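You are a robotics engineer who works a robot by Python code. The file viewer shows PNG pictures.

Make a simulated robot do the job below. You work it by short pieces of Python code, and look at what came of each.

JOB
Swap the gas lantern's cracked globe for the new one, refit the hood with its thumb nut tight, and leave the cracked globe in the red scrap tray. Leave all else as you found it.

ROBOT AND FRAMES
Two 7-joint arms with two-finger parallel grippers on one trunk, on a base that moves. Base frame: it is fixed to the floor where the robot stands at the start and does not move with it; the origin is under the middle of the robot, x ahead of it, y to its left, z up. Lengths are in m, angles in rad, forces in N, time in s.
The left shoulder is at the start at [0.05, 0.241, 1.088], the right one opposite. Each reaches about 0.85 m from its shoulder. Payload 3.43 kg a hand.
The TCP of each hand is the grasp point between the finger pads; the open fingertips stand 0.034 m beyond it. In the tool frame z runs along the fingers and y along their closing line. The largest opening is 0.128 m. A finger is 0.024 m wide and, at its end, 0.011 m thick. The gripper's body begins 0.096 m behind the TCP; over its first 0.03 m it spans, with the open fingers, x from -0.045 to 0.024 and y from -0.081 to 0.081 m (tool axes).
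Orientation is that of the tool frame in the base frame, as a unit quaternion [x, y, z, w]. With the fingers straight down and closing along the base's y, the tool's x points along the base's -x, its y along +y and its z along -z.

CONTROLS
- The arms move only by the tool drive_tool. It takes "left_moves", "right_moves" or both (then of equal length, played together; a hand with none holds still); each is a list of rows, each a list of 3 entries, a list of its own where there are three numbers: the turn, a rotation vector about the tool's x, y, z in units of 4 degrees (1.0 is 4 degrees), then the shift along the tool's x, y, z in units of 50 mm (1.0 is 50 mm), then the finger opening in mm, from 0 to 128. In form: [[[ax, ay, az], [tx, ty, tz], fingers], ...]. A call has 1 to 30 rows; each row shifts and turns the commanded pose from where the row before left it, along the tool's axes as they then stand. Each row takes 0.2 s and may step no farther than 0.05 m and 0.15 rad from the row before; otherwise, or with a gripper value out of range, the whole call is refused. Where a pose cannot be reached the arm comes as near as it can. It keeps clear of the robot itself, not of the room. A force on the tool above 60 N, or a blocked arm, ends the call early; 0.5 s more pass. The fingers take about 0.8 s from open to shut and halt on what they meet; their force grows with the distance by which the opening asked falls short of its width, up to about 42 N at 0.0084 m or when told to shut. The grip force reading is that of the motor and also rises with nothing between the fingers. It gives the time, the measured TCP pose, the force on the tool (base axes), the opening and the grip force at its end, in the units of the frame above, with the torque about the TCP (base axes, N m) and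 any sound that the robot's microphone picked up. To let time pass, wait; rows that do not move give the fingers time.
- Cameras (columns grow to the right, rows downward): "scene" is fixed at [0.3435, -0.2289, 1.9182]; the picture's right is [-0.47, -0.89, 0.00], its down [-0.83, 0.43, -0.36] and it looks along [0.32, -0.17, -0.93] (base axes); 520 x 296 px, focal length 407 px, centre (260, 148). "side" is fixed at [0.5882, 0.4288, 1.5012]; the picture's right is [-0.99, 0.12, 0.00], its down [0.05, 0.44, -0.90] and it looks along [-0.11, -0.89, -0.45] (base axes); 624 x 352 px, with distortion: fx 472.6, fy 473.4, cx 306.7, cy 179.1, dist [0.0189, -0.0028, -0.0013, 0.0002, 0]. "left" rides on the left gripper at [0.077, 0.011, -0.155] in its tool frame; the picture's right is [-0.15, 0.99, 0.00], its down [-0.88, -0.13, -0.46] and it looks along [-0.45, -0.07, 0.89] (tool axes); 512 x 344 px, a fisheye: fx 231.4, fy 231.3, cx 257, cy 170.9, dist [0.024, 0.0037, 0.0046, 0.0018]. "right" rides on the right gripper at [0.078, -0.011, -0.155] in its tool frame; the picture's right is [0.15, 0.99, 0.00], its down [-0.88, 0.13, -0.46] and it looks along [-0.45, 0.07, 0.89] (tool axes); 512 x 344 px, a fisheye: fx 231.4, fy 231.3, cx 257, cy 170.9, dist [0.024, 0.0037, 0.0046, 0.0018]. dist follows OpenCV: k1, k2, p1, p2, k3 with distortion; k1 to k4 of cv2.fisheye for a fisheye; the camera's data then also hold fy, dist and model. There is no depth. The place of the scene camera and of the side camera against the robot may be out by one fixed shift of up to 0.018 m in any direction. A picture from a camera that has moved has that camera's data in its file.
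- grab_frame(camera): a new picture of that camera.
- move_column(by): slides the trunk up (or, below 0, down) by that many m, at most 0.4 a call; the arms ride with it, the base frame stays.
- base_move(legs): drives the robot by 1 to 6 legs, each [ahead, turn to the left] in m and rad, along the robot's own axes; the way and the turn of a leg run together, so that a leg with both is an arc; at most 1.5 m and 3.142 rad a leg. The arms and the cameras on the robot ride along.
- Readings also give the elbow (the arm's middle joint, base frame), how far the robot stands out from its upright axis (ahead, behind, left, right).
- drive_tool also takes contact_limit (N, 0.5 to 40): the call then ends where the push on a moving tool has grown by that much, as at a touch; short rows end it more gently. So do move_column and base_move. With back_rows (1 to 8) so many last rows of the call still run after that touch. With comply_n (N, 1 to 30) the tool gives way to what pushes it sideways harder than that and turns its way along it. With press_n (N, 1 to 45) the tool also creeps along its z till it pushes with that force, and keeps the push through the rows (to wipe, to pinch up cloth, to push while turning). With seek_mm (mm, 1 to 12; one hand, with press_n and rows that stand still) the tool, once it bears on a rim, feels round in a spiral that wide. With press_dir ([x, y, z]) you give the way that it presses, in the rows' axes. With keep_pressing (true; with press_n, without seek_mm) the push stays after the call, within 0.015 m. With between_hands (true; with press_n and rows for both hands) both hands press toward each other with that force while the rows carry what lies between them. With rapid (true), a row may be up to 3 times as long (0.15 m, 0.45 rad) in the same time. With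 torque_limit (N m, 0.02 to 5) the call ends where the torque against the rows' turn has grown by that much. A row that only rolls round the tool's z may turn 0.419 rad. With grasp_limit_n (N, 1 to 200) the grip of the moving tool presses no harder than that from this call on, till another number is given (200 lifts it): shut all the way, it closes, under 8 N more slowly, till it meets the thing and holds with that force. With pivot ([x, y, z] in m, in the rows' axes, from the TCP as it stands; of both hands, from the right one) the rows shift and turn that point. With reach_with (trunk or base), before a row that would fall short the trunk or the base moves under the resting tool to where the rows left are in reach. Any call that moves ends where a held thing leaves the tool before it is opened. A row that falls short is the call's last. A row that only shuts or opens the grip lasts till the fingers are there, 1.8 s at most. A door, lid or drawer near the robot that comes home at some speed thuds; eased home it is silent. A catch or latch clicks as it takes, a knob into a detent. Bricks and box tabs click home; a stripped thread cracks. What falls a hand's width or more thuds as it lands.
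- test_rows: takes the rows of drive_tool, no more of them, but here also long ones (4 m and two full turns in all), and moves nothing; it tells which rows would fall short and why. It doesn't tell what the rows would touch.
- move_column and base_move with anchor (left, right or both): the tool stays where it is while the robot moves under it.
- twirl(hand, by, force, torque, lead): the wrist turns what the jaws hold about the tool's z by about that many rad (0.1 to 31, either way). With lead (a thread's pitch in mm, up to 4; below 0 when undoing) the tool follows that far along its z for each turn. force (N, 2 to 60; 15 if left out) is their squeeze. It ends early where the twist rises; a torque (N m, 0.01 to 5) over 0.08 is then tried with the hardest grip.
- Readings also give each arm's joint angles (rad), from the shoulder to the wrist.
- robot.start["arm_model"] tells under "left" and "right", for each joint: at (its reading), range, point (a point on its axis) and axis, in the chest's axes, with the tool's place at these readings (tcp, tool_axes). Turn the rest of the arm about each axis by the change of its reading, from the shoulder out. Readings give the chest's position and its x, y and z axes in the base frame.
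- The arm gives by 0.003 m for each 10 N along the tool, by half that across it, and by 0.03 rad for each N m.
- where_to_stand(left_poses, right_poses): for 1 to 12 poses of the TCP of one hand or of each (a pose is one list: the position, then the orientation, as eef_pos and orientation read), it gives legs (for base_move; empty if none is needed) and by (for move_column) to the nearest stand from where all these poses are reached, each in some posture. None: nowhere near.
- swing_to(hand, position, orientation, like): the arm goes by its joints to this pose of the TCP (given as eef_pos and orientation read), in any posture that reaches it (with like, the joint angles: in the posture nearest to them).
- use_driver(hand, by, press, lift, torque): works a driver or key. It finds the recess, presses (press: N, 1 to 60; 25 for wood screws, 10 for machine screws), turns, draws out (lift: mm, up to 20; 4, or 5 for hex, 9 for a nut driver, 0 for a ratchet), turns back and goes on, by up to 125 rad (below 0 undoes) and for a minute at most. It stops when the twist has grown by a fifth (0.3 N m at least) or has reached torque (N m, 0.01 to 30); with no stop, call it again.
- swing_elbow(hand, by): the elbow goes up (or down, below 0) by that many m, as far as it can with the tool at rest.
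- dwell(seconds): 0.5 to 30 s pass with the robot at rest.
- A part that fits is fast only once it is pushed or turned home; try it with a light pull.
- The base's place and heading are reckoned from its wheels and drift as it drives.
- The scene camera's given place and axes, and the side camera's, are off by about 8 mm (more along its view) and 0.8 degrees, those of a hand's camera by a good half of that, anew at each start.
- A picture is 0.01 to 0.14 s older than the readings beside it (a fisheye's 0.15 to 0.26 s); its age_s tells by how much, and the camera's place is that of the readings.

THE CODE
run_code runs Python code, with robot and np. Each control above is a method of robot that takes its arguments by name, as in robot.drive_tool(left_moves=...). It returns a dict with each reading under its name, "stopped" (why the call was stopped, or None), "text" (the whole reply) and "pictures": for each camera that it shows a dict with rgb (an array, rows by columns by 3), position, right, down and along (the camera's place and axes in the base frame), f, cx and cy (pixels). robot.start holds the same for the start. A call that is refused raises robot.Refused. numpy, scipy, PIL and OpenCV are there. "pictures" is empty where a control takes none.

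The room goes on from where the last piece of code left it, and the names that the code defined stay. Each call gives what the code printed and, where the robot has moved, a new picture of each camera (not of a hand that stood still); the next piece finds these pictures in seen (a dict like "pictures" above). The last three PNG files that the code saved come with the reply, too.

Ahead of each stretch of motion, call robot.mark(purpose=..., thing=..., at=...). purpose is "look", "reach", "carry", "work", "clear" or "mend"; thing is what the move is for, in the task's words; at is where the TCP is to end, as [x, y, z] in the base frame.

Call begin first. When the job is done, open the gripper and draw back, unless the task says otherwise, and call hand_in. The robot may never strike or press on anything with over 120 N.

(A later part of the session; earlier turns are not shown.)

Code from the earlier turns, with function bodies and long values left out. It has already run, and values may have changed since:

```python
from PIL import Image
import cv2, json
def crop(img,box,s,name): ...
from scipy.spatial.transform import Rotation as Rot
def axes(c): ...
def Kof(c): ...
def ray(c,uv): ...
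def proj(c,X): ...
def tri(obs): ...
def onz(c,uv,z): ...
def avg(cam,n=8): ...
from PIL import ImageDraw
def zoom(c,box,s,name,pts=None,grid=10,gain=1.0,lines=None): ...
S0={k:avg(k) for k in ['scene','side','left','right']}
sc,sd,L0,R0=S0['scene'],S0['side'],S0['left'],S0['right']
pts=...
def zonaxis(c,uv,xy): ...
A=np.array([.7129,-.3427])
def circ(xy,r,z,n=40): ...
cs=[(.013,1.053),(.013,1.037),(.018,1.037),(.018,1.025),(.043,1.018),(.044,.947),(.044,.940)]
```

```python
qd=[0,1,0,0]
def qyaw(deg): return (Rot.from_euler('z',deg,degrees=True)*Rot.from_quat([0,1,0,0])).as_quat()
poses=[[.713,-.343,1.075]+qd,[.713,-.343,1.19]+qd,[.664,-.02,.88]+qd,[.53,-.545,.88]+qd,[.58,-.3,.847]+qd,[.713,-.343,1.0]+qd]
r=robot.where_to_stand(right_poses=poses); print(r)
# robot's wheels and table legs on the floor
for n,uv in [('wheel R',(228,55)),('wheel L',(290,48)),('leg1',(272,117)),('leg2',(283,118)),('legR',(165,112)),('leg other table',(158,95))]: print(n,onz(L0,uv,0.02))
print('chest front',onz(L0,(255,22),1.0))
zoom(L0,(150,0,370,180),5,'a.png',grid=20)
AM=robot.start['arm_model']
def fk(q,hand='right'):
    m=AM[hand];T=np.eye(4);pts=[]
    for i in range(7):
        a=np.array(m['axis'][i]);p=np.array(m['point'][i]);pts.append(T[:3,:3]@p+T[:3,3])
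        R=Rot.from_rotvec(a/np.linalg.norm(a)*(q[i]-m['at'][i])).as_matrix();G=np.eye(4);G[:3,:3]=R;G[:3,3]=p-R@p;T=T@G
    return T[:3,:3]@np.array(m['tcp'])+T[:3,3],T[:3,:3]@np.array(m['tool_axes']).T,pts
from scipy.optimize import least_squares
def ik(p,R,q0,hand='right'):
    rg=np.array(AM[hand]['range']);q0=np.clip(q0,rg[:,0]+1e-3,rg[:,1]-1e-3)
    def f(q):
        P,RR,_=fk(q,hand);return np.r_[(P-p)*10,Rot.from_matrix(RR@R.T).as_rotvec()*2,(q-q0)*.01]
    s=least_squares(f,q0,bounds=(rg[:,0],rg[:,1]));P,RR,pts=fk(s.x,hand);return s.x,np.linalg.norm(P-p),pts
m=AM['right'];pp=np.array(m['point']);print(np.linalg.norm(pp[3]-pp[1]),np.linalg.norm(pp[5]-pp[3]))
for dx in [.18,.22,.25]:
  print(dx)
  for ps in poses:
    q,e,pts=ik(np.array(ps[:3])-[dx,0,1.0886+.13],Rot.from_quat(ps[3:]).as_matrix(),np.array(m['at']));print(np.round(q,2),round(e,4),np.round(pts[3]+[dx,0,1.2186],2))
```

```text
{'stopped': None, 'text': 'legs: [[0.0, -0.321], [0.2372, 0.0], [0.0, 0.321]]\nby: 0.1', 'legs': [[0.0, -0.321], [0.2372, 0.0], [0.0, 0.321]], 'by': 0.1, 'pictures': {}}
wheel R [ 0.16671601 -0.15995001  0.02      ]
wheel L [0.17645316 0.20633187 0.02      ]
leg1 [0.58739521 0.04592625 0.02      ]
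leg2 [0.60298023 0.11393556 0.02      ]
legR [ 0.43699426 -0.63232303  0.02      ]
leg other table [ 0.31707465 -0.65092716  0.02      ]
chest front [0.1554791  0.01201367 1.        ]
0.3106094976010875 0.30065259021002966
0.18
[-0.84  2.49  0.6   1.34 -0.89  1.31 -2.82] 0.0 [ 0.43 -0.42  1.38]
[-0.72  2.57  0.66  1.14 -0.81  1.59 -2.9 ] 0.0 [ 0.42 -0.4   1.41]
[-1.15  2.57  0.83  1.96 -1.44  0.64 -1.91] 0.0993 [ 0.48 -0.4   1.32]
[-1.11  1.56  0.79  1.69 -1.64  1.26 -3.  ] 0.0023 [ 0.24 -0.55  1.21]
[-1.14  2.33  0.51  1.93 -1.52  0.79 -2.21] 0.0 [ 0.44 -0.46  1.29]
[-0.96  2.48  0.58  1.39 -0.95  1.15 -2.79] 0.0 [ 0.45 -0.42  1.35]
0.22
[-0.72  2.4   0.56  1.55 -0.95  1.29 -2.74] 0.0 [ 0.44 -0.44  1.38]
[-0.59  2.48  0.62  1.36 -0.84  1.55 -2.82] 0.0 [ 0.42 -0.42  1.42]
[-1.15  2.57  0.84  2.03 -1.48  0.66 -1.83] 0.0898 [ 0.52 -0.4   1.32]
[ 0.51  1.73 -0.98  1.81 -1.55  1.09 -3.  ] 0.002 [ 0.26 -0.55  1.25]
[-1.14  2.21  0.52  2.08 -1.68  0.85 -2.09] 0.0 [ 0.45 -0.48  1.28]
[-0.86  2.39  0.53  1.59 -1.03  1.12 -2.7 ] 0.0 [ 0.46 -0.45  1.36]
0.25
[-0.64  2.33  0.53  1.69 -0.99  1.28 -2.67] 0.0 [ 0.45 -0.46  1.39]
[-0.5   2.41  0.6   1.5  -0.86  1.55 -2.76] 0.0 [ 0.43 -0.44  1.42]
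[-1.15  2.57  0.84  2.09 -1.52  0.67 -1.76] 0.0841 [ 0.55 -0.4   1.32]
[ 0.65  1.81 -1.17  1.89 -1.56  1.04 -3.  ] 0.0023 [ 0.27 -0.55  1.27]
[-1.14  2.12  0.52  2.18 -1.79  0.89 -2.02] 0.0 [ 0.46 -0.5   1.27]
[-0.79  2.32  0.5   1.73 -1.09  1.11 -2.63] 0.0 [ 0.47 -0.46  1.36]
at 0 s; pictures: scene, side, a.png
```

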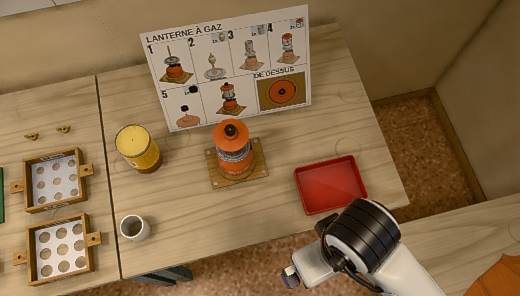

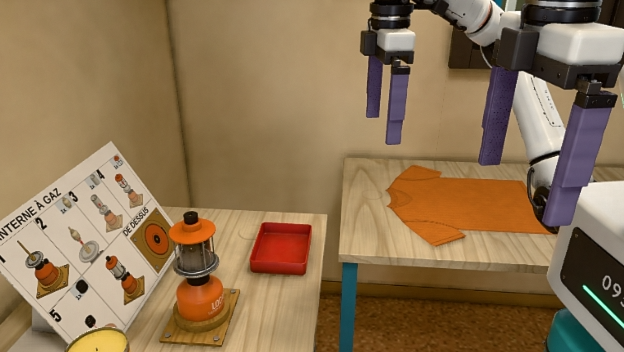

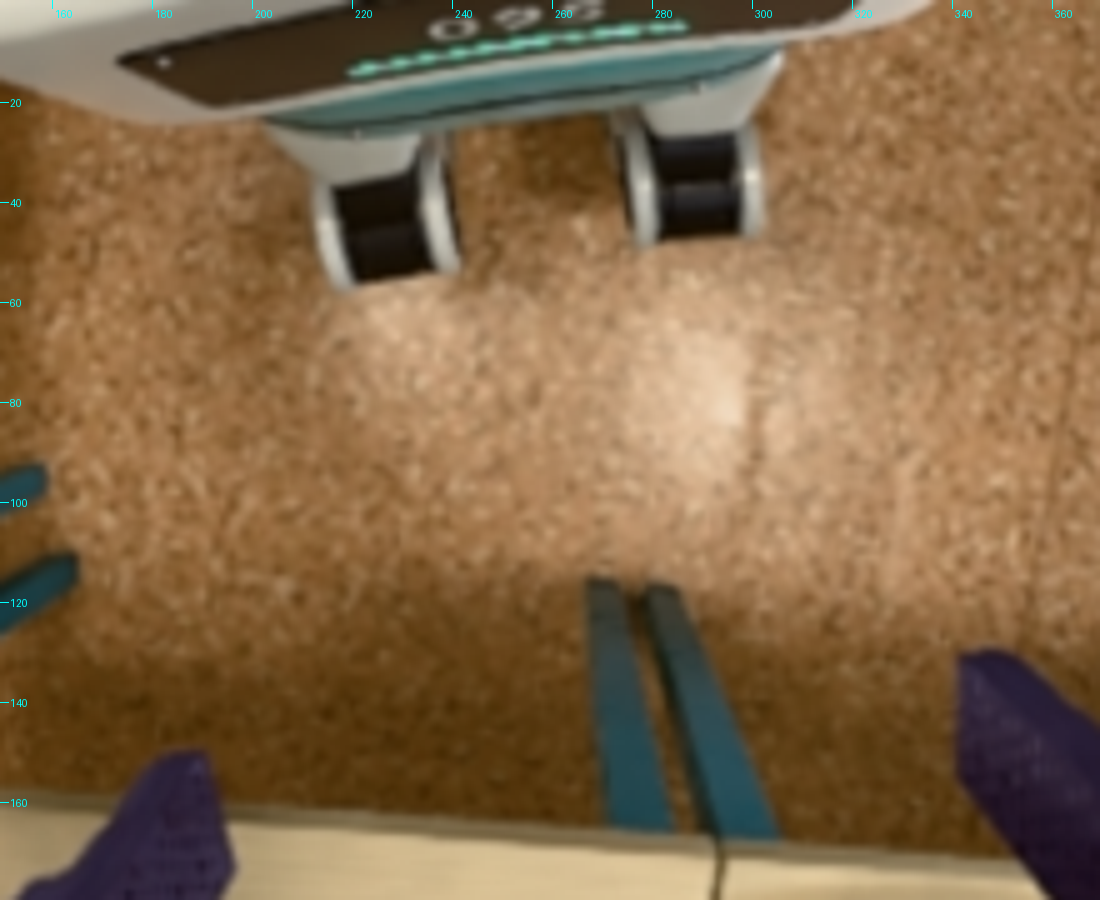

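```python
def Ryaw(deg): return Rot.from_quat(qyaw(deg)).as_matrix()
q0=np.array(AM['right']['at'])
qn=np.array([2.0,0.7,-1.6,1.5,-0.9,1.3,-2.2])
for dx,dz in [(.22,.10),(.24,.10),(.22,.14)]:
  print(dx,dz)
  for ps in poses:
    q,e,pts=ik(np.array(ps[:3])-[dx,0,1.0886+dz],Ryaw(-40),qn);print(np.round(q,2),round(e,4),np.round(pts[3]+[dx,0,1.0886+dz],2))
# joint-line swing
for tz in [1.13,1.2]:
 for seed in [qn,np.array([2.5,0.7,-2.1,1.5,-0.9,1.3,-2.2]),np.array([1.9,1.0,-1.4,1.5,-0.9,1.3,-2.2])]:
  goal=np.array([.49,-.343,tz-1.0886]);q1,e,_=ik(goal,Ryaw(-40),seed);print(tz,np.round(q1,2),round(e,4))
  print(np.array([np.round(fk(q0+(q1-q0)*s)[0]+[0,0,1.0886],2) for s in np.linspace(0,1,7)]).tolist())
def rows_between(p0,R0,p1,R1,g,n=1):
    out=[];rv=Rot.from_matrix(R0.T@R1).as_rotvec();R=R0
    for i in range(n):
        out.append([list(rv/n/np.radians(4)),list(R.T@(np.array(p1)-p0)/n/.05),g]);R=R@Rot.from_rotvec(rv/n).as_matrix()
    return out
p0=np.array([.3598,-.3593,1.2298])
rows=rows_between(p0,Ryaw(0),[.49,-.343,1.0],Ryaw(-40),100)+rows_between(np.array([.49,-.343,1.0]),Ryaw(-40),[.44,-.02,.78],Ryaw(-40),100)
print(robot.test_rows(right_moves=rows)['text'])
```

```text
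0.22 0.1
[ 2.09  0.93 -1.93  1.51 -1.28  1.65 -1.91] 0.0 [ 0.45 -0.48  1.28]
[ 2.25  0.81 -1.89  1.28 -1.18  1.88 -1.98] 0.0 [ 0.45 -0.45  1.33]
[ 1.77  0.18 -2.06  1.58 -1.35  1.13 -1.14] 0.0 [ 0.57 -0.28  1.24]
[ 1.63  1.74 -1.85  1.82 -1.64  1.36 -2.36] 0.0 [ 0.24 -0.55  1.18]
[ 1.65  1.18 -2.04  2.12 -1.76  1.22 -1.47] 0.0 [ 0.41 -0.52  1.19]
[ 1.96  0.97 -1.98  1.58 -1.35  1.49 -1.88] 0.0 [ 0.45 -0.49  1.25]
0.24 0.1
[ 2.1   0.99 -1.91  1.61 -1.29  1.67 -1.86] 0.0 [ 0.45 -0.49  1.28]
[ 2.27  0.87 -1.87  1.38 -1.18  1.9  -1.93] 0.0 [ 0.46 -0.47  1.32]
[ 1.78  0.19 -2.05  1.66 -1.39  1.12 -1.06] 0.0 [ 0.59 -0.28  1.24]
[ 1.6   1.81 -1.83  1.87 -1.65  1.36 -2.37] 0.0 [ 0.24 -0.55  1.18]
[ 1.63  1.22 -2.03  2.19 -1.8   1.23 -1.44] 0.0 [ 0.41 -0.53  1.19]
[ 1.97  1.03 -1.96  1.68 -1.37  1.51 -1.84] 0.0 [ 0.46 -0.5   1.25]
0.22 0.14
[ 2.02  0.96 -1.95  1.56 -1.32  1.57 -1.89] 0.0 [ 0.45 -0.48  1.31]
[ 2.2   0.86 -1.9   1.38 -1.21  1.8  -1.95] 0.0 [ 0.45 -0.46  1.35]
[ 1.68  0.16 -2.07  1.54 -1.44  1.09 -1.13] 0.0 [ 0.58 -0.27  1.25]
[ 1.58  1.7  -1.94  1.78 -1.65  1.22 -2.35] 0.0 [ 0.25 -0.55  1.22]
[ 1.55  1.13 -2.06  2.06 -1.84  1.13 -1.45] 0.0 [ 0.42 -0.51  1.22]
[ 1.9   0.97 -2.    1.6  -1.39  1.41 -1.87] 0.0 [ 0.45 -0.49  1.28]
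1.13 [ 2.3   0.75 -1.88  1.17 -1.16  1.96 -2.02] 0.0
[[0.36, -0.36, 1.23], [0.3, -0.49, 1.21], [0.29, -0.55, 1.12], [0.34, -0.52, 1.04], [0.42, -0.44, 1.02], [0.47, -0.37, 1.05], [0.49, -0.34, 1.13]]
1.13 [ 2.51  0.66 -2.3   1.17 -0.91  1.8  -2.12] 0.0
[[0.36, -0.36, 1.23], [0.31, -0.49, 1.2], [0.31, -0.54, 1.1], [0.37, -0.49, 1.03], [0.44, -0.39, 1.01], [0.48, -0.33, 1.05], [0.49, -0.34, 1.13]]
1.13 [ 2.24  0.76 -1.76  1.17 -1.22  2.01 -2.  ] 0.0
[[0.36, -0.36, 1.23], [0.3, -0.49, 1.21], [0.29, -0.55, 1.12], [0.34, -0.53, 1.05], [0.41, -0.45, 1.02], [0.46, -0.38, 1.06], [0.49, -0.34, 1.13]]
1.2 [ 2.49  0.54 -2.19  0.87 -0.94  2.01 -2.22] 0.0
[[0.36, -0.36, 1.23], [0.3, -0.5, 1.2], [0.3, -0.55, 1.1], [0.37, -0.51, 1.03], [0.44, -0.42, 1.03], [0.49, -0.35, 1.09], [0.49, -0.34, 1.2]]
1.2 [ 2.51  0.53 -2.25  0.87 -0.9   1.99 -2.23] 0.0
[[0.36, -0.36, 1.23], [0.3, -0.5, 1.2], [0.3, -0.55, 1.1], [0.37, -0.5, 1.03], [0.44, -0.41, 1.03], [0.49, -0.34, 1.08], [0.49, -0.34, 1.2]]
1.2 [ 2.49  0.54 -2.19  0.87 -0.94  2.01 -2.22] 0.0
[[0.36, -0.36, 1.23], [0.3, -0.5, 1.2], [0.3, -0.55, 1.1], [0.37, -0.51, 1.03], [0.44, -0.42, 1.03], [0.49, -0.35, 1.09], [0.49, -0.34, 1.2]]
right hand would fall short: row 2 (row 2: joint 1, 2 at its end (1 is at the shoulder); short by 0.162 m and 0.0 rad; another posture of the arm reaches the last pose; with reach_with the robot looks for a place from which the rows are in reach)
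at 0 s; pictures: scene, side
```

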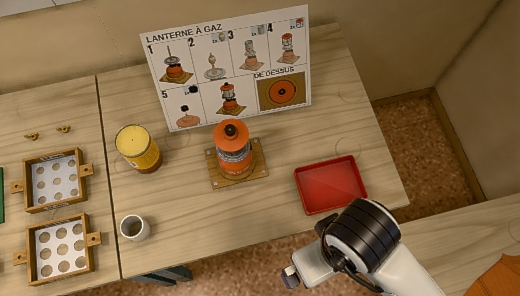

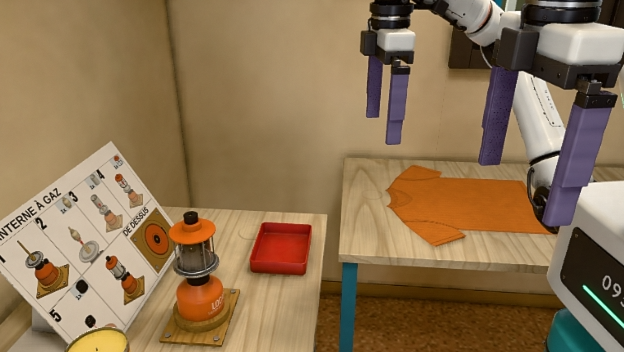

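```python
YAW=-40
goal=np.array([.485,-.343,1.16])
q1,e,_=ik(goal-[0,0,1.0886+.12],Ryaw(YAW),np.array([2.2,0.8,-1.95,1.5,-1.2,1.6,-1.9]));print(np.round(q1,2),e)
print(np.array([np.round(fk(q0+(q1-q0)*s)[0]+[0,0,1.2086],2) for s in np.linspace(0,1,9)]).tolist())
robot.mark(purpose='reach',thing='thumb nut',at=[.705,-.343,1.16])
def show(r,h='right'):
    print('stopped',r['stopped'],'| t',r.get('t'),'pos',r[h+'_eef_pos'],'q',r[h+'_orientation'],'F',r[h+'_contact_force'],'T',r[h+'_wrist_torque'],'gap',r[h+'_finger_gap'],'grip',r[h+'_grasp_force'],'j',r[h+'_joint angles'],'chest',r.get('chest position'))
r=robot.move_column(by=.12);show(r)
try:
    r=robot.swing_to(hand='right',position=list(goal),orientation=list(qyaw(YAW)),like=list(q1));print(r['text'])
except robot.Refused as ex: print('refused',ex)
```

```text
[ 2.25  0.88 -1.98  1.44 -1.18  1.75 -1.94] 5.768512656266414e-07
[[0.36, -0.36, 1.35], [0.32, -0.46, 1.33], [0.3, -0.52, 1.28], [0.31, -0.54, 1.21], [0.34, -0.51, 1.15], [0.39, -0.45, 1.11], [0.43, -0.39, 1.11], [0.46, -0.35, 1.12], [0.49, -0.34, 1.16]]
stopped None | t 2.0 pos [0.3601, -0.3604, 1.3498] q [0.0, 1.0, 0.001, 0.0] F [0.1, -0.4, -0.3] T [0.02, -0.04, -0.01] gap 0.128 grip 0.1 j [-0.157, 2.428, 0.648, 1.346, -0.738, 2.009, -2.803] chest [0.0006, 0.0001, 1.207]
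t: 8.0
left_eef_pos: [0.3052, -0.0051, 1.4064]
left_orientation: [-0.001, 1.0, -0.002, 0.001]
left_contact_force: [0.4, 0.1, 1.3]
left_wrist_torque: [0.0, 0.01, -0.01]
left_finger_gap: 0.1283
left_grasp_force: 0.2
left_joint angles: [2.801, -0.023, -1.955, 0.958, -0.339, 2.004, -2.121]
left_elbow: [0.16, 0.2148, 1.4959]
right_eef_pos: [0.4858, -0.3438, 1.1611]
right_orientation: [0.342, 0.94, -0.001, 0.0]
right_contact_force: [0.0, -0.2, -1.0]
right_wrist_torque: [0.01, -0.01, 0.05]
right_finger_gap: 0.128
right_grasp_force: 0.1
right_joint angles: [2.276, 0.876, -2.03, 1.443, -1.159, 1.733, -1.946]
right_elbow: [0.2157, -0.4685, 1.3404]
trunk travel left (down, up): [-0.379, 0.022]
robot x, y, heading: [0.0035, 0.0006, -0.001]
stands out: [0.547, 0.28, 0.297, 0.537]
chest position: [-0.0002, 0.001, 1.2094]
chest axes: [[1.0, 0.0, -0.0001], [0.0, 1.0, 0.0], [0.0001, 0.0, 1.0]]
at 8 s; pictures: scene, right, left, side
```

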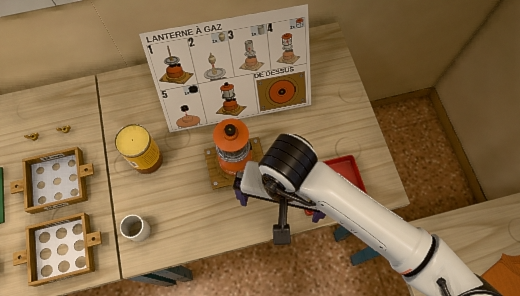

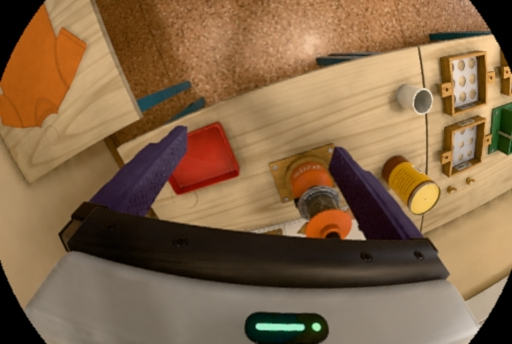

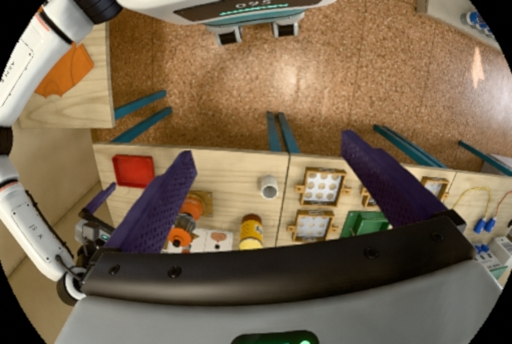

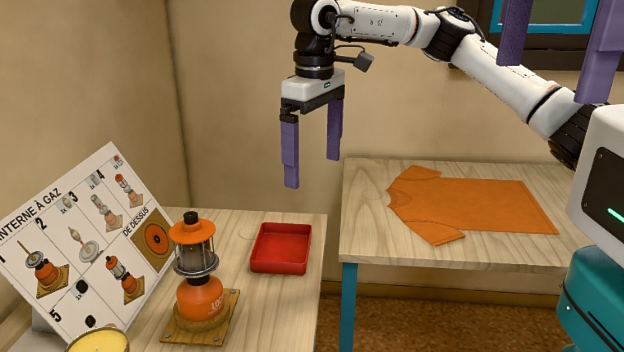

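```python
ST1=r
S1={k:avg(k) for k in ['scene','side','right']}
zoom(S1['right'],(260,130,380,245),9,'a.png',gain=1.3)
r=robot.base_move(legs=[[.22,0.]]);print(r['text'])
ST2=r
S2={k:avg(k) for k in ['scene','side','right','left']}
zoom(S2['right'],(170,60,350,245),6,'b.png',gain=1.2)
```

```text
t: 10.0
left_eef_pos: [0.5286, -0.0063, 1.4049]
left_orientation: [-0.001, 1.0, -0.002, 0.001]
left_contact_force: [0.8, 0.2, 0.2]
left_wrist_torque: [-0.02, 0.02, -0.02]
left_finger_gap: 0.1283
left_grasp_force: 0.0
left_joint angles: [2.801, -0.021, -1.955, 0.958, -0.34, 2.004, -2.122]
left_elbow: [0.3829, 0.2174, 1.4978]
right_eef_pos: [0.7091, -0.3426, 1.1592]
right_orientation: [0.341, 0.94, -0.001, 0.0]
right_contact_force: [-0.9, -0.5, -0.2]
right_wrist_torque: [0.02, 0.02, -0.01]
right_finger_gap: 0.128
right_grasp_force: 0.0
right_joint angles: [2.274, 0.876, -2.028, 1.445, -1.157, 1.733, -1.946]
right_elbow: [0.4423, -0.468, 1.3402]
trunk travel left (down, up): [-0.38, 0.021]
robot x, y, heading: [0.2234, -0.0034, -0.001]
stands out: [0.547, 0.28, 0.297, 0.537]
chest position: [0.2235, -0.0008, 1.2082]
chest axes: [[1.0, 0.0002, -0.0005], [-0.0002, 1.0, 0.0], [0.0005, 0.0, 1.0]]
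at 10 s; pictures: scene, right, left, side, a.png, b.png
```

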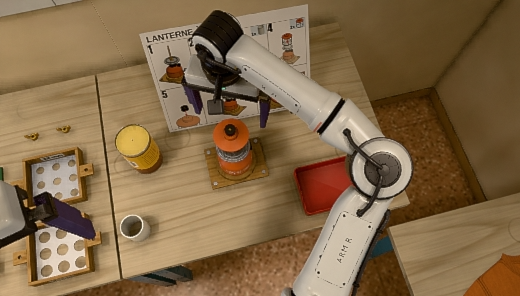

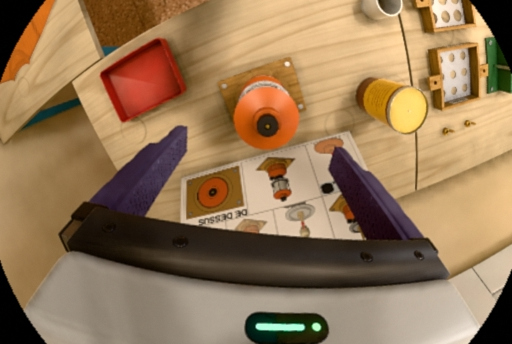

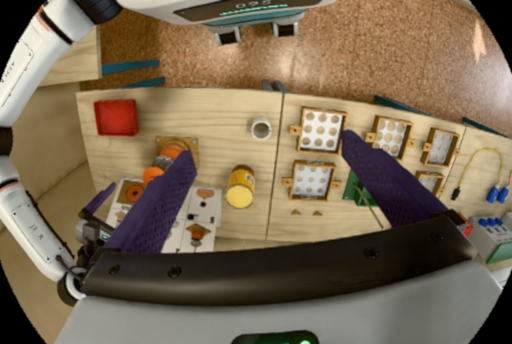

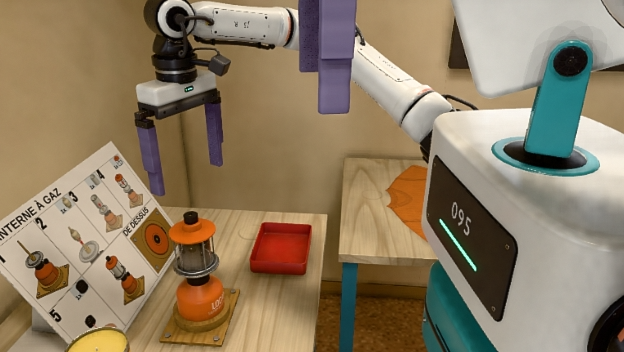

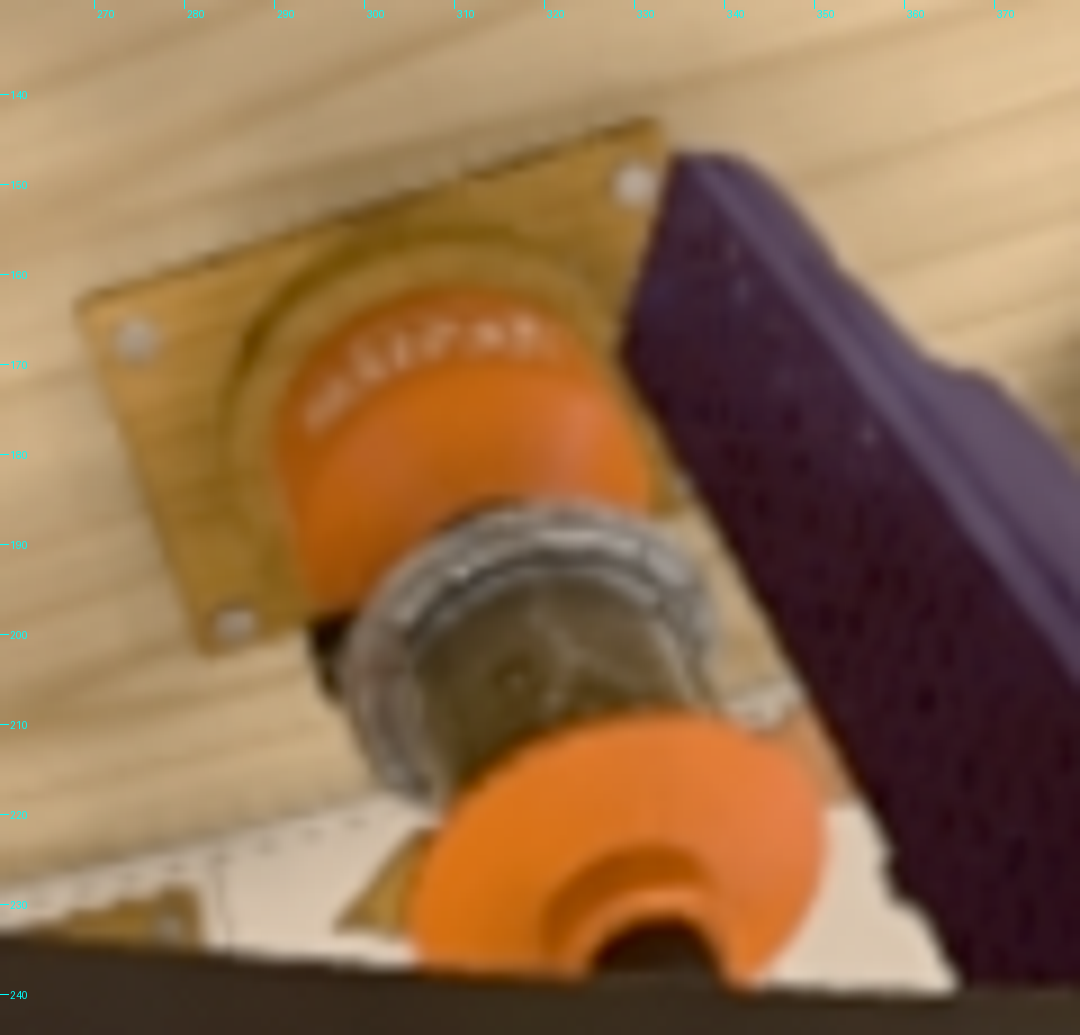

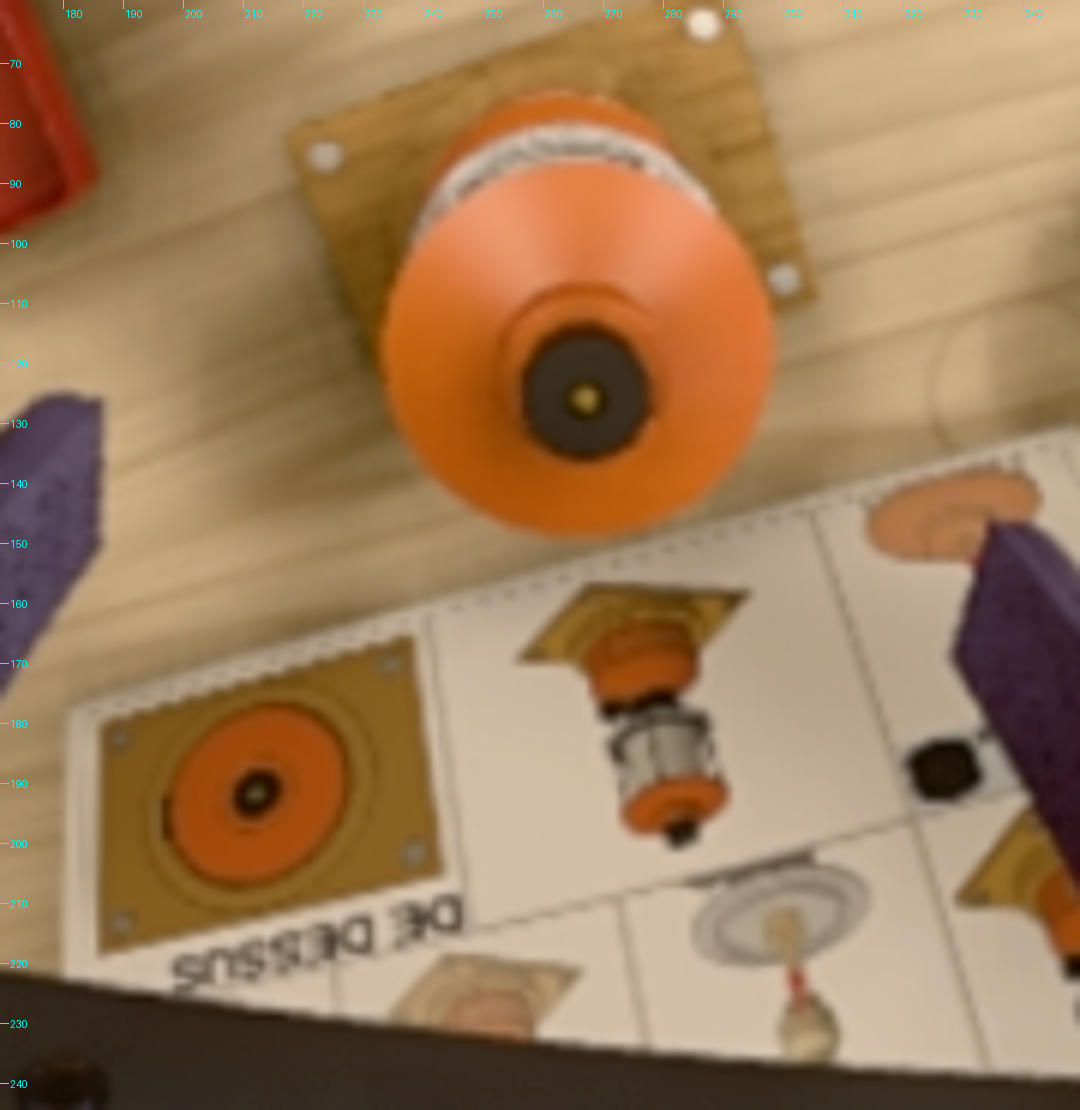

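```python
def pose(r,h='right'): return np.array(r[h+'_eef_pos']),Rot.from_quat(r[h+'_orientation']).as_matrix()
def tips(r,h='right',zt=.034):
    p,R=pose(r,h);g=r[h+'_finger_gap']/2
    return np.array([p+R@np.array([x,s*(g+t),zt]) for s in(-1,1) for t in(0,.011) for x in(-.012,.012)])
c=S2['right'];p,R=pose(ST2)
print('cam in tool',R.T@(c['position']-p),(axes(c)@R).round(4))
print(proj(c,tips(ST2)).round(1))
zoom(c,(160,110,360,185),7,'a.png',pts=proj(c,tips(ST2)),gain=1.5)
zoom(S2['side'],(135,140,235,240),10,'b.png',pts=proj(S2['side'],tips(ST2)),gain=1.5)
zoom(S1['side'],(270,130,355,200),12,'c.png',pts=proj(S1['side'],tips(ST1)),gain=1.5)
print(onz(c,(267,125),1.053), onz(c,(265.7,117.7),1.018))
```

```text
cam in tool [ 0.07671287 -0.01222289 -0.15692966] [[ 0.146   0.9893 -0.0015]
 [-0.8802  0.1293 -0.4565]
 [-0.4515  0.0679  0.8898]]
[[186.9 153.8]
 [187.6 128.9]
 [175.7 152.3]
 [175.9 127.6]
 [322.2 171.7]
 [329.  148.6]
 [332.7 173.2]
 [339.8 150.4]]
[ 0.71213234 -0.33154232  1.053     ] [ 0.71186594 -0.3317469   1.018     ]
at 10 s; pictures: a.png, b.png, c.png
```

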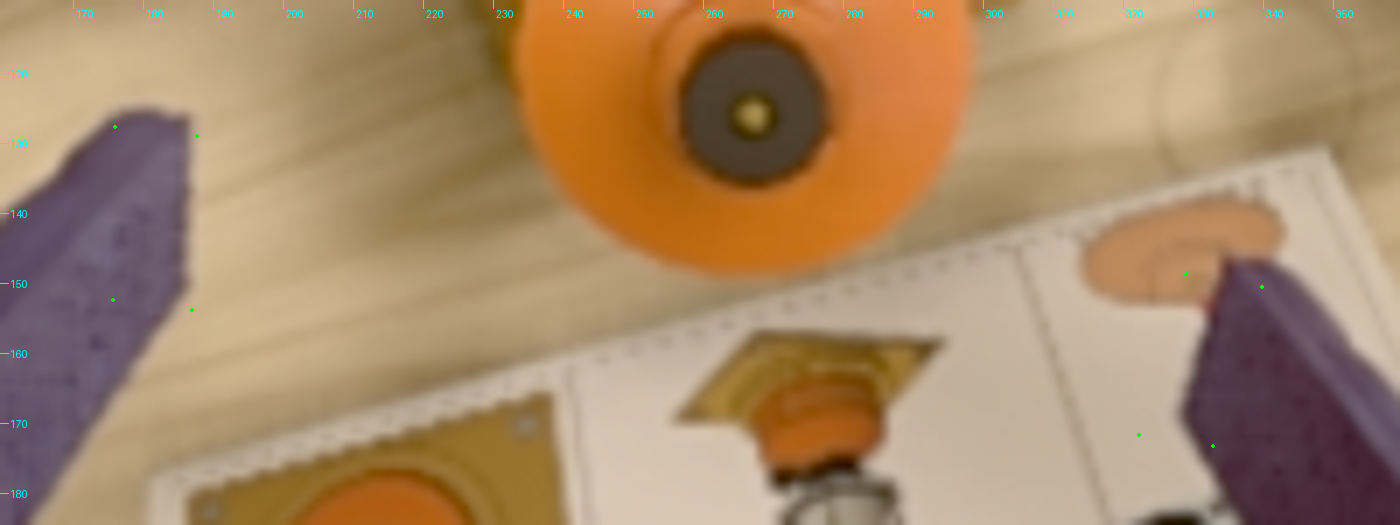

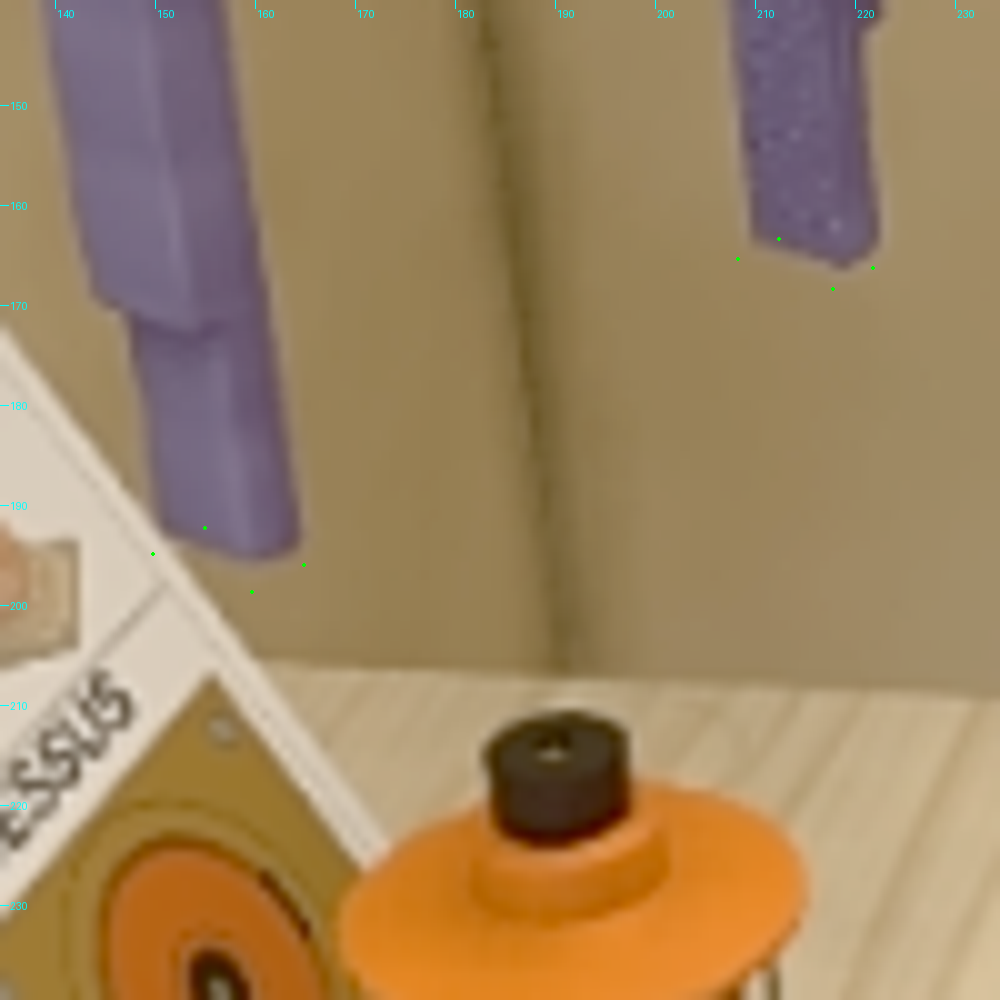

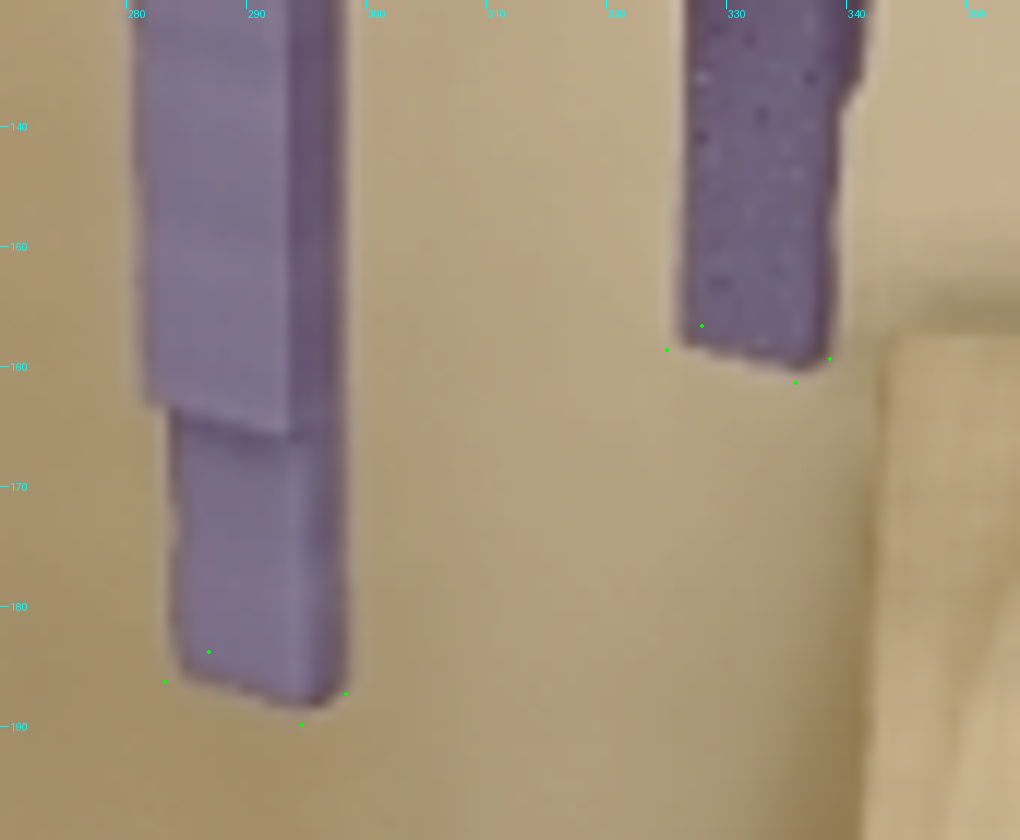

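```python
for nm,st,S in [('0',robot.start,S0),('1',ST1,S1),('2',ST2,S2)]:
    p,R=pose(st);c=S['right'];print(nm,(R.T@(c['position']-p)).round(4),c['position'])
print(seen['right']['position'],[robot.grab_frame(camera='right')['pictures']['right']['position'] for _ in range(3)])
zoom(S2['scene'],(160,60,290,200),8,'a.png',pts=proj(S2['scene'],tips(ST2)),gain=1.4)
zoom(S2['right'],(345,0,440,140),8,'b.png',gain=1.1)
zoom(S1['right'],(385,70,450,125),14,'c.png',gain=1.1)
```

```text
0 [ 0.0783 -0.0123 -0.1558] [ 0.2815 -0.3719  1.3856]
1 [ 0.0779 -0.0128 -0.1544] [ 0.418  -0.3033  1.3155]
2 [ 0.0767 -0.0122 -0.1569] [ 0.6425 -0.3025  1.3161]
[ 0.6425 -0.3025  1.3161] [array([ 0.6425, -0.3025,  1.3161]), array([ 0.6425, -0.3025,  1.3161]), array([ 0.6425, -0.3025,  1.3161])]
at 10 s; pictures: a.png, b.png, c.png
```

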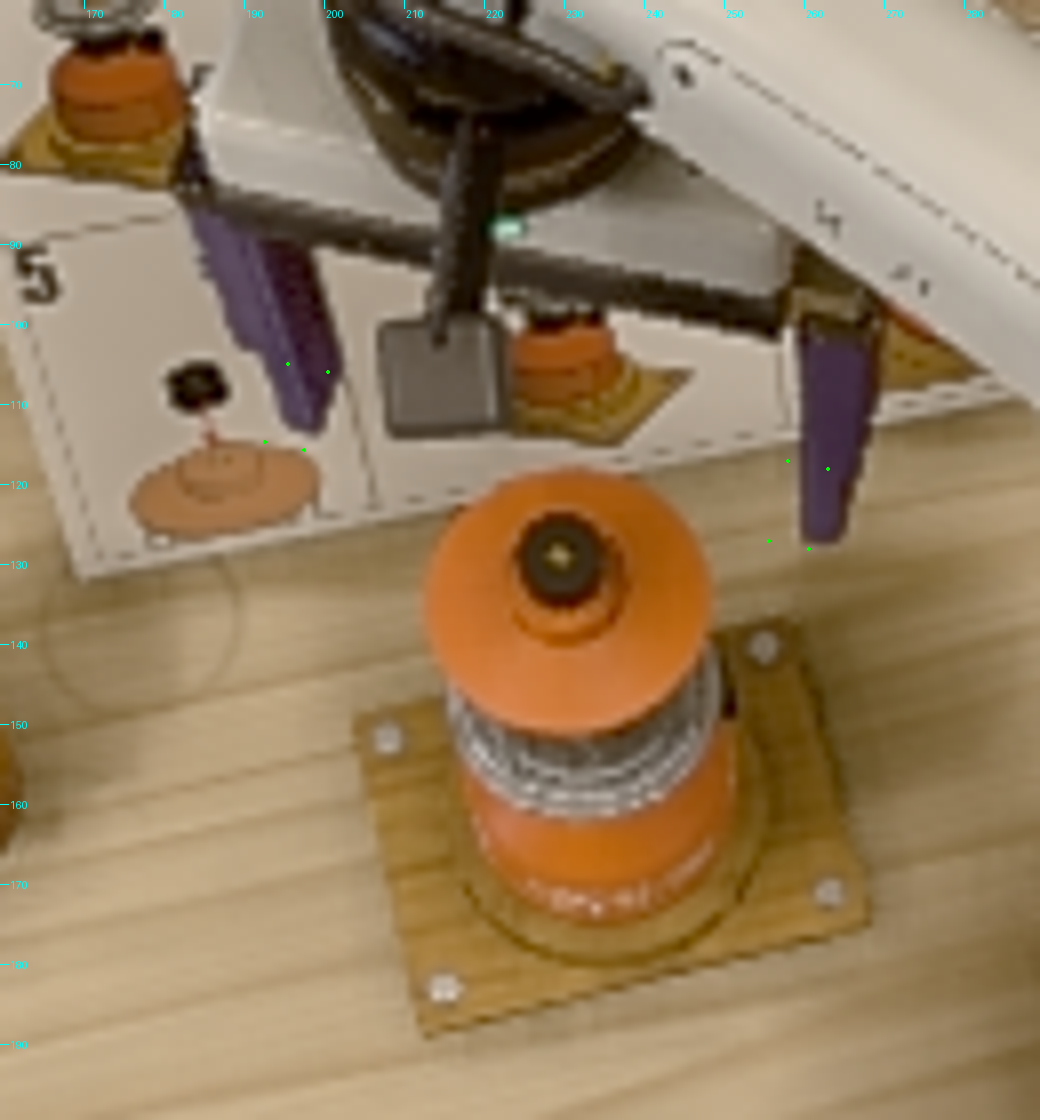

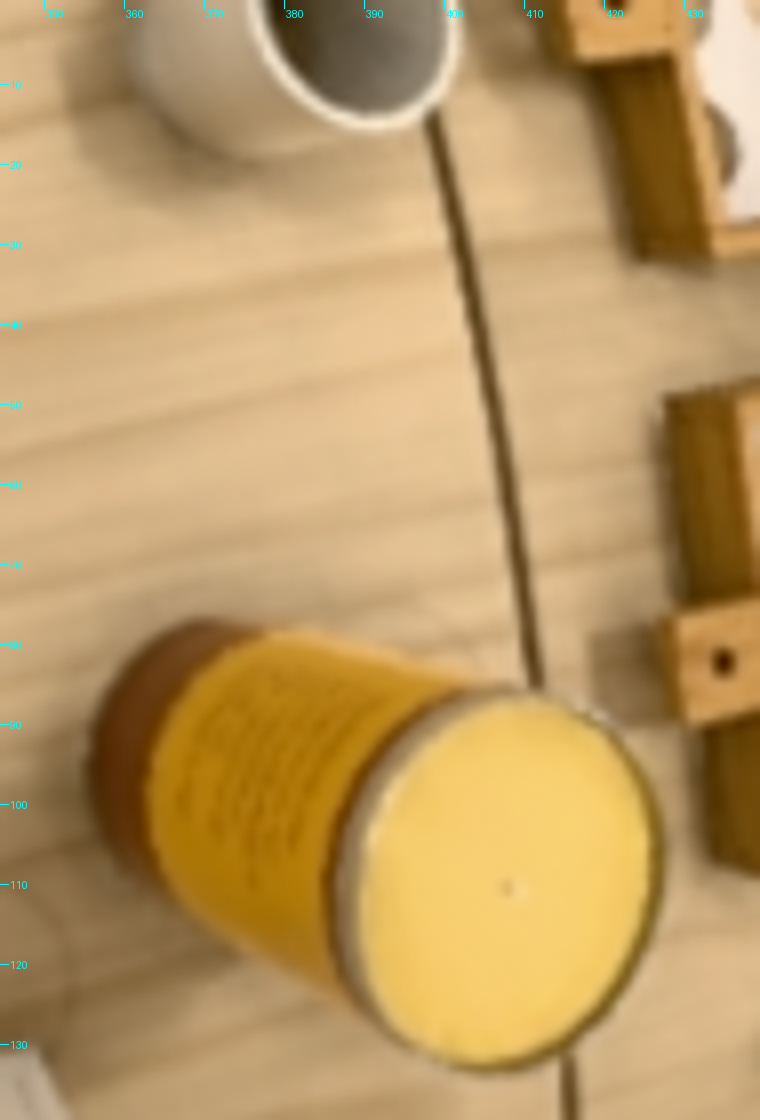

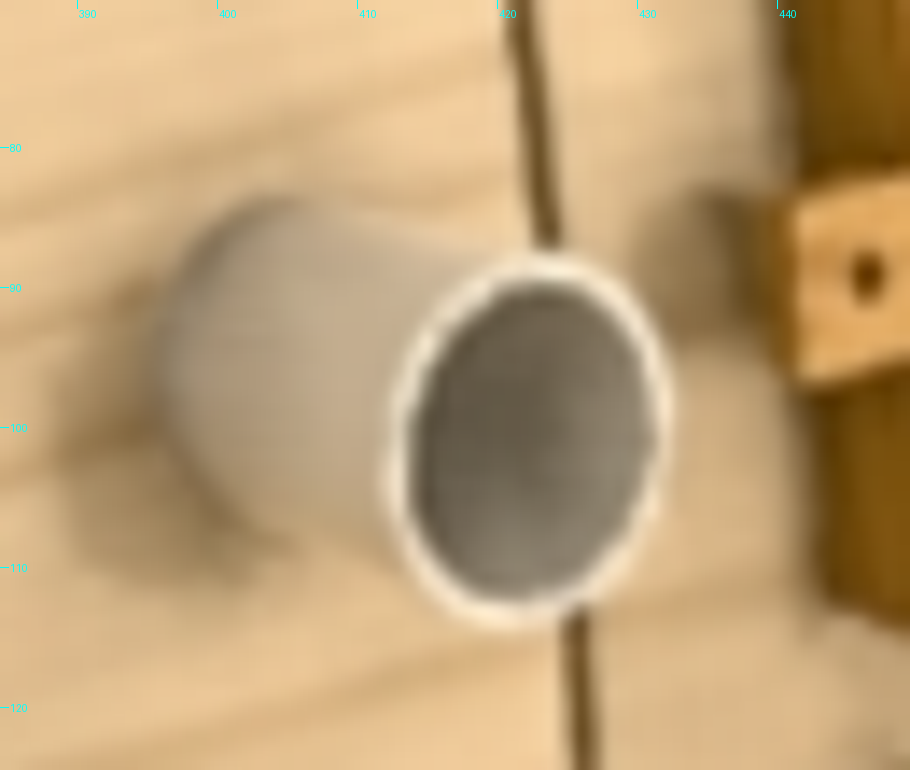

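```python
CT=np.array([.0779,-.0114,-.1553])            # nominal camera place in tool
RC=(axes(S2['right'])@Ryaw(YAW)); 
RC=axes(S0['right'])@pose(robot.start)[1]
RCn=np.array([[.146,.9893,0],[-.8802,.1293,-.4565],[-.4515,.0679,.8898]])
U,_,Vt=np.linalg.svd((RC+axes(S1['right'])@pose(ST1)[1]+axes(S2['right'])@pose(ST2)[1])/3);RC=U@Vt;print(RC.round(4))
def tool_from_cam(c):
    R=axes(c).T@RC;U,_,Vt=np.linalg.svd(R);R=U@Vt;return c['position']-R@CT,R
for S in (S0,S1,S2): print(tool_from_cam(S['right'])[0].round(4))
def adj(c,dp,dr):
    d=dict(c);A=axes(c);d['position']=c['position']+A.T@dp;B=Rot.from_rotvec(dr).as_matrix()@A;d['right'],d['down'],d['along']=B;return d
def moved(c,o):
    d=dict(c);Rz=Rot.from_euler('z',o[2]).as_matrix();d['position']=Rz@(c['position']-[.22,0,0])+[.22+o[0],o[1],0]
    for k in('right','down','along'): d[k]=Rz@c[k]
    return d
PTS={'FL':[.68,-.26,.82],'BL':[.775,-.283,.82],'FR':[.65,-.396,.82],'BR':[.745,-.42,.82],'nut':[.712,-.335,1.053],'hood':[.712,-.335,1.018],'ng':[.664,-.02,.875]}
OBS=[('scene',None,'FL',(215,183)),('scene',None,'BL',(208,151.8)),('scene',None,'FR',(263.1,171.2)),('scene',None,'BR',(255,140.5)),('scene',None,'nut',(229.5,128.7)),('scene',None,'hood',(230.5,134.7)),('scene',None,'ng',(131.1,225.9)),
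('side',None,'FL',(215.8,337.7)),('side',None,'BL',(167.2,334.5)),('side',None,'FR',(232.4,290.6)),('side',None,'nut',(190.2,214.7)),('side',None,'hood',(191.8,230.7)),
('pre',S0['right'],'FL',(275.6,205.6)),('pre',S0['right'],'FR',(231.6,192)),('pre',S0['right'],'BR',(222.6,216.2)),
('pre',S1['right'],'FL',(330,150)),('pre',S1['right'],'FR',(274.7,167.2)),('pre',S1['right'],'BR',(285.6,198.7)),('pre',S1['right'],'ng',(422.4,100.9)),
('hand',S2['right'],'FL',(286.8,63.4)),('hand',S2['right'],'FR',(223.7,85.5)),('hand',S2['right'],'BL',(300.1,105.9)),('hand',S2['right'],'nut',(267,124.9)),('hand',S2['right'],'hood',(265.9,117.6))]
# fingertip corners: (camera, state picture, pre?, sx, sy, outer?, uv, sigma)
FOBS=[('hand',S2['right'],0,-1,-1,0,(186.5,150.7),.6),('hand',S2['right'],0,1,-1,0,(186.7,125.8),.6),('hand',S2['right'],0,-1,1,0,(327.8,168.7),.6),('hand',S2['right'],0,1,1,0,(334.3,146.3),.6),
('side',S2['right'],0,-1,-1,0,(209.6,163.5),.6),('side',S2['right'],0,1,-1,0,(219,166.4),.6),('side',S2['right'],0,1,1,0,(164.7,194.2),.7),('side',S2['right'],0,-1,1,1,(150.3,193),1),
('side',S1['right'],1,-1,-1,0,(326.2,158.1),.6),('side',S1['right'],1,1,-1,0,(336.6,160.5),.6),('side',S1['right'],1,1,1,0,(298.4,187.2),.7),
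('scene',S2['right'],0,1,1,0,(199.4,114),.7),('scene',S2['right'],0,-1,1,0,(202.4,105.3),1),('scene',S2['right'],0,1,-1,0,(259.6,127.2),.6)]
def unpack(x):
    return dict(scene=x[0:6],side=x[6:12],hand=x[12:18],odo=x[18:21],sh=x[21:24],fg=x[24:27],P={k:x[27+3*i:30+3*i] for i,k in enumerate(PTS)})
def camof(u,kind,c=None):
    if kind in('scene','side'):
        d=adj(S0[kind],u[kind][:3],u[kind][3:]);d['position']=d['position']+u['sh']
        if c is not None: d['rgb']=c['rgb']
        return d
    d=adj(c,u['hand'][:3],u['hand'][3:]);return moved(d,u['odo']) if kind=='pre' else d
EXTRA=[]
def resid(x):
    u=unpack(x);r=[]
    for kind,c,n,uv in OBS: r+=list((proj(camof(u,kind,c if kind in('pre','hand') else None),u['P'][n])-uv)/(.35 if kind!='pre' else .6))
    for kind,c,pre,sx,sy,out,uv,sg,*gap in FOBS:
        p,R=tool_from_cam(moved(c,u['odo']) if pre else c);g=(gap[0] if gap else .128)/2
        X=p+R@np.array([sx*(.012+u['fg'][0]),sy*(g+u['fg'][1]+.010*out),.034+u['fg'][2]])
        r+=list((proj(camof(u,kind,c if kind=='hand' else None),X)-uv)/sg)
    for k in('scene','side'): r+=list(u[k][:3]/[.005,.005,.008])+list(u[k][3:]/.009)
    r+=list(u['hand'][:3]/[.003,.003,.004])+list(u['hand'][3:]/.005)+list(u['odo']/[.003,.003,.005])+list(u['sh']/.008)+list(u['fg']/[.001,.002,.0007])
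    P=u['P'];r+=list((P['nut'][:2]-P['hood'][:2])/.0003)+[(P[k][2]-P['FL'][2])/.0003 for k in('BL','FR','BR')]
    r+=list(((P['FL']+P['BL']+P['FR']+P['BR'])[:2]/4-P['nut'][:2])/.001)
    for f in EXTRA: r+=list(f(u))
    return np.array(r)
def solve():
    global U_,X_
    x0=np.r_[np.zeros(27),np.ravel(list(PTS.values()))];s=least_squares(resid,x0,x_scale=.003,loss='soft_l1',f_scale=2);X_=s.x;U_=unpack(s.x)
    sd_=unpack(np.sqrt(np.diag(np.linalg.inv(s.jac.T@s.jac))))
    for k in('scene','side','hand','odo','sh','fg'): print(k,U_[k].round(4))
    for k in PTS: print(k,U_['P'][k].round(4),sd_['P'][k].round(4))
    print('rms',np.sqrt(np.mean(s.fun**2)),'max',np.abs(s.fun).max(),np.argmax(np.abs(s.fun)))
solve()
```

```text
[[ 1.457e-01  9.893e-01  1.000e-04]
 [-8.804e-01  1.297e-01 -4.562e-01]
 [-4.513e-01  6.630e-02  8.899e-01]]
[ 0.3595 -0.3603  1.2303]
[ 0.4847 -0.345   1.1602]
[ 0.7097 -0.3438  1.1609]
scene [0.001  0.0012 0.0008 0.0007 0.0067 0.0131]
side [-0.003   0.0004 -0.0005 -0.0008 -0.0059  0.0017]
hand [-0.0026  0.0036  0.0017  0.0031  0.0021 -0.0046]
odo [0.0015 0.0022 0.0047]
sh [ 0.0042 -0.0011 -0.0026]
fg [-0.0003  0.0021  0.    ]
FL [ 0.6818 -0.2591  0.8273] [0.0009 0.0011 0.003 ]
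BL [ 0.7747 -0.2792  0.8273] [0.0011 0.001  0.003 ]
FR [ 0.6526 -0.3935  0.8272] [0.001 0.001 0.003]
BR [ 0.7449 -0.4147  0.8273] [0.0013 0.0014 0.003 ]
nut [ 0.714  -0.3364  1.0551] [0.0005 0.0005 0.0014]
hood [ 0.7141 -0.3364  1.0206] [0.0005 0.0005 0.0016]
ng [ 0.6626 -0.018   0.8687] [0.003  0.0034 0.0065]
rms 0.7017727575147102 max 3.326435418248934 30
at 10 s; pictures: none, as the robot has not moved
```

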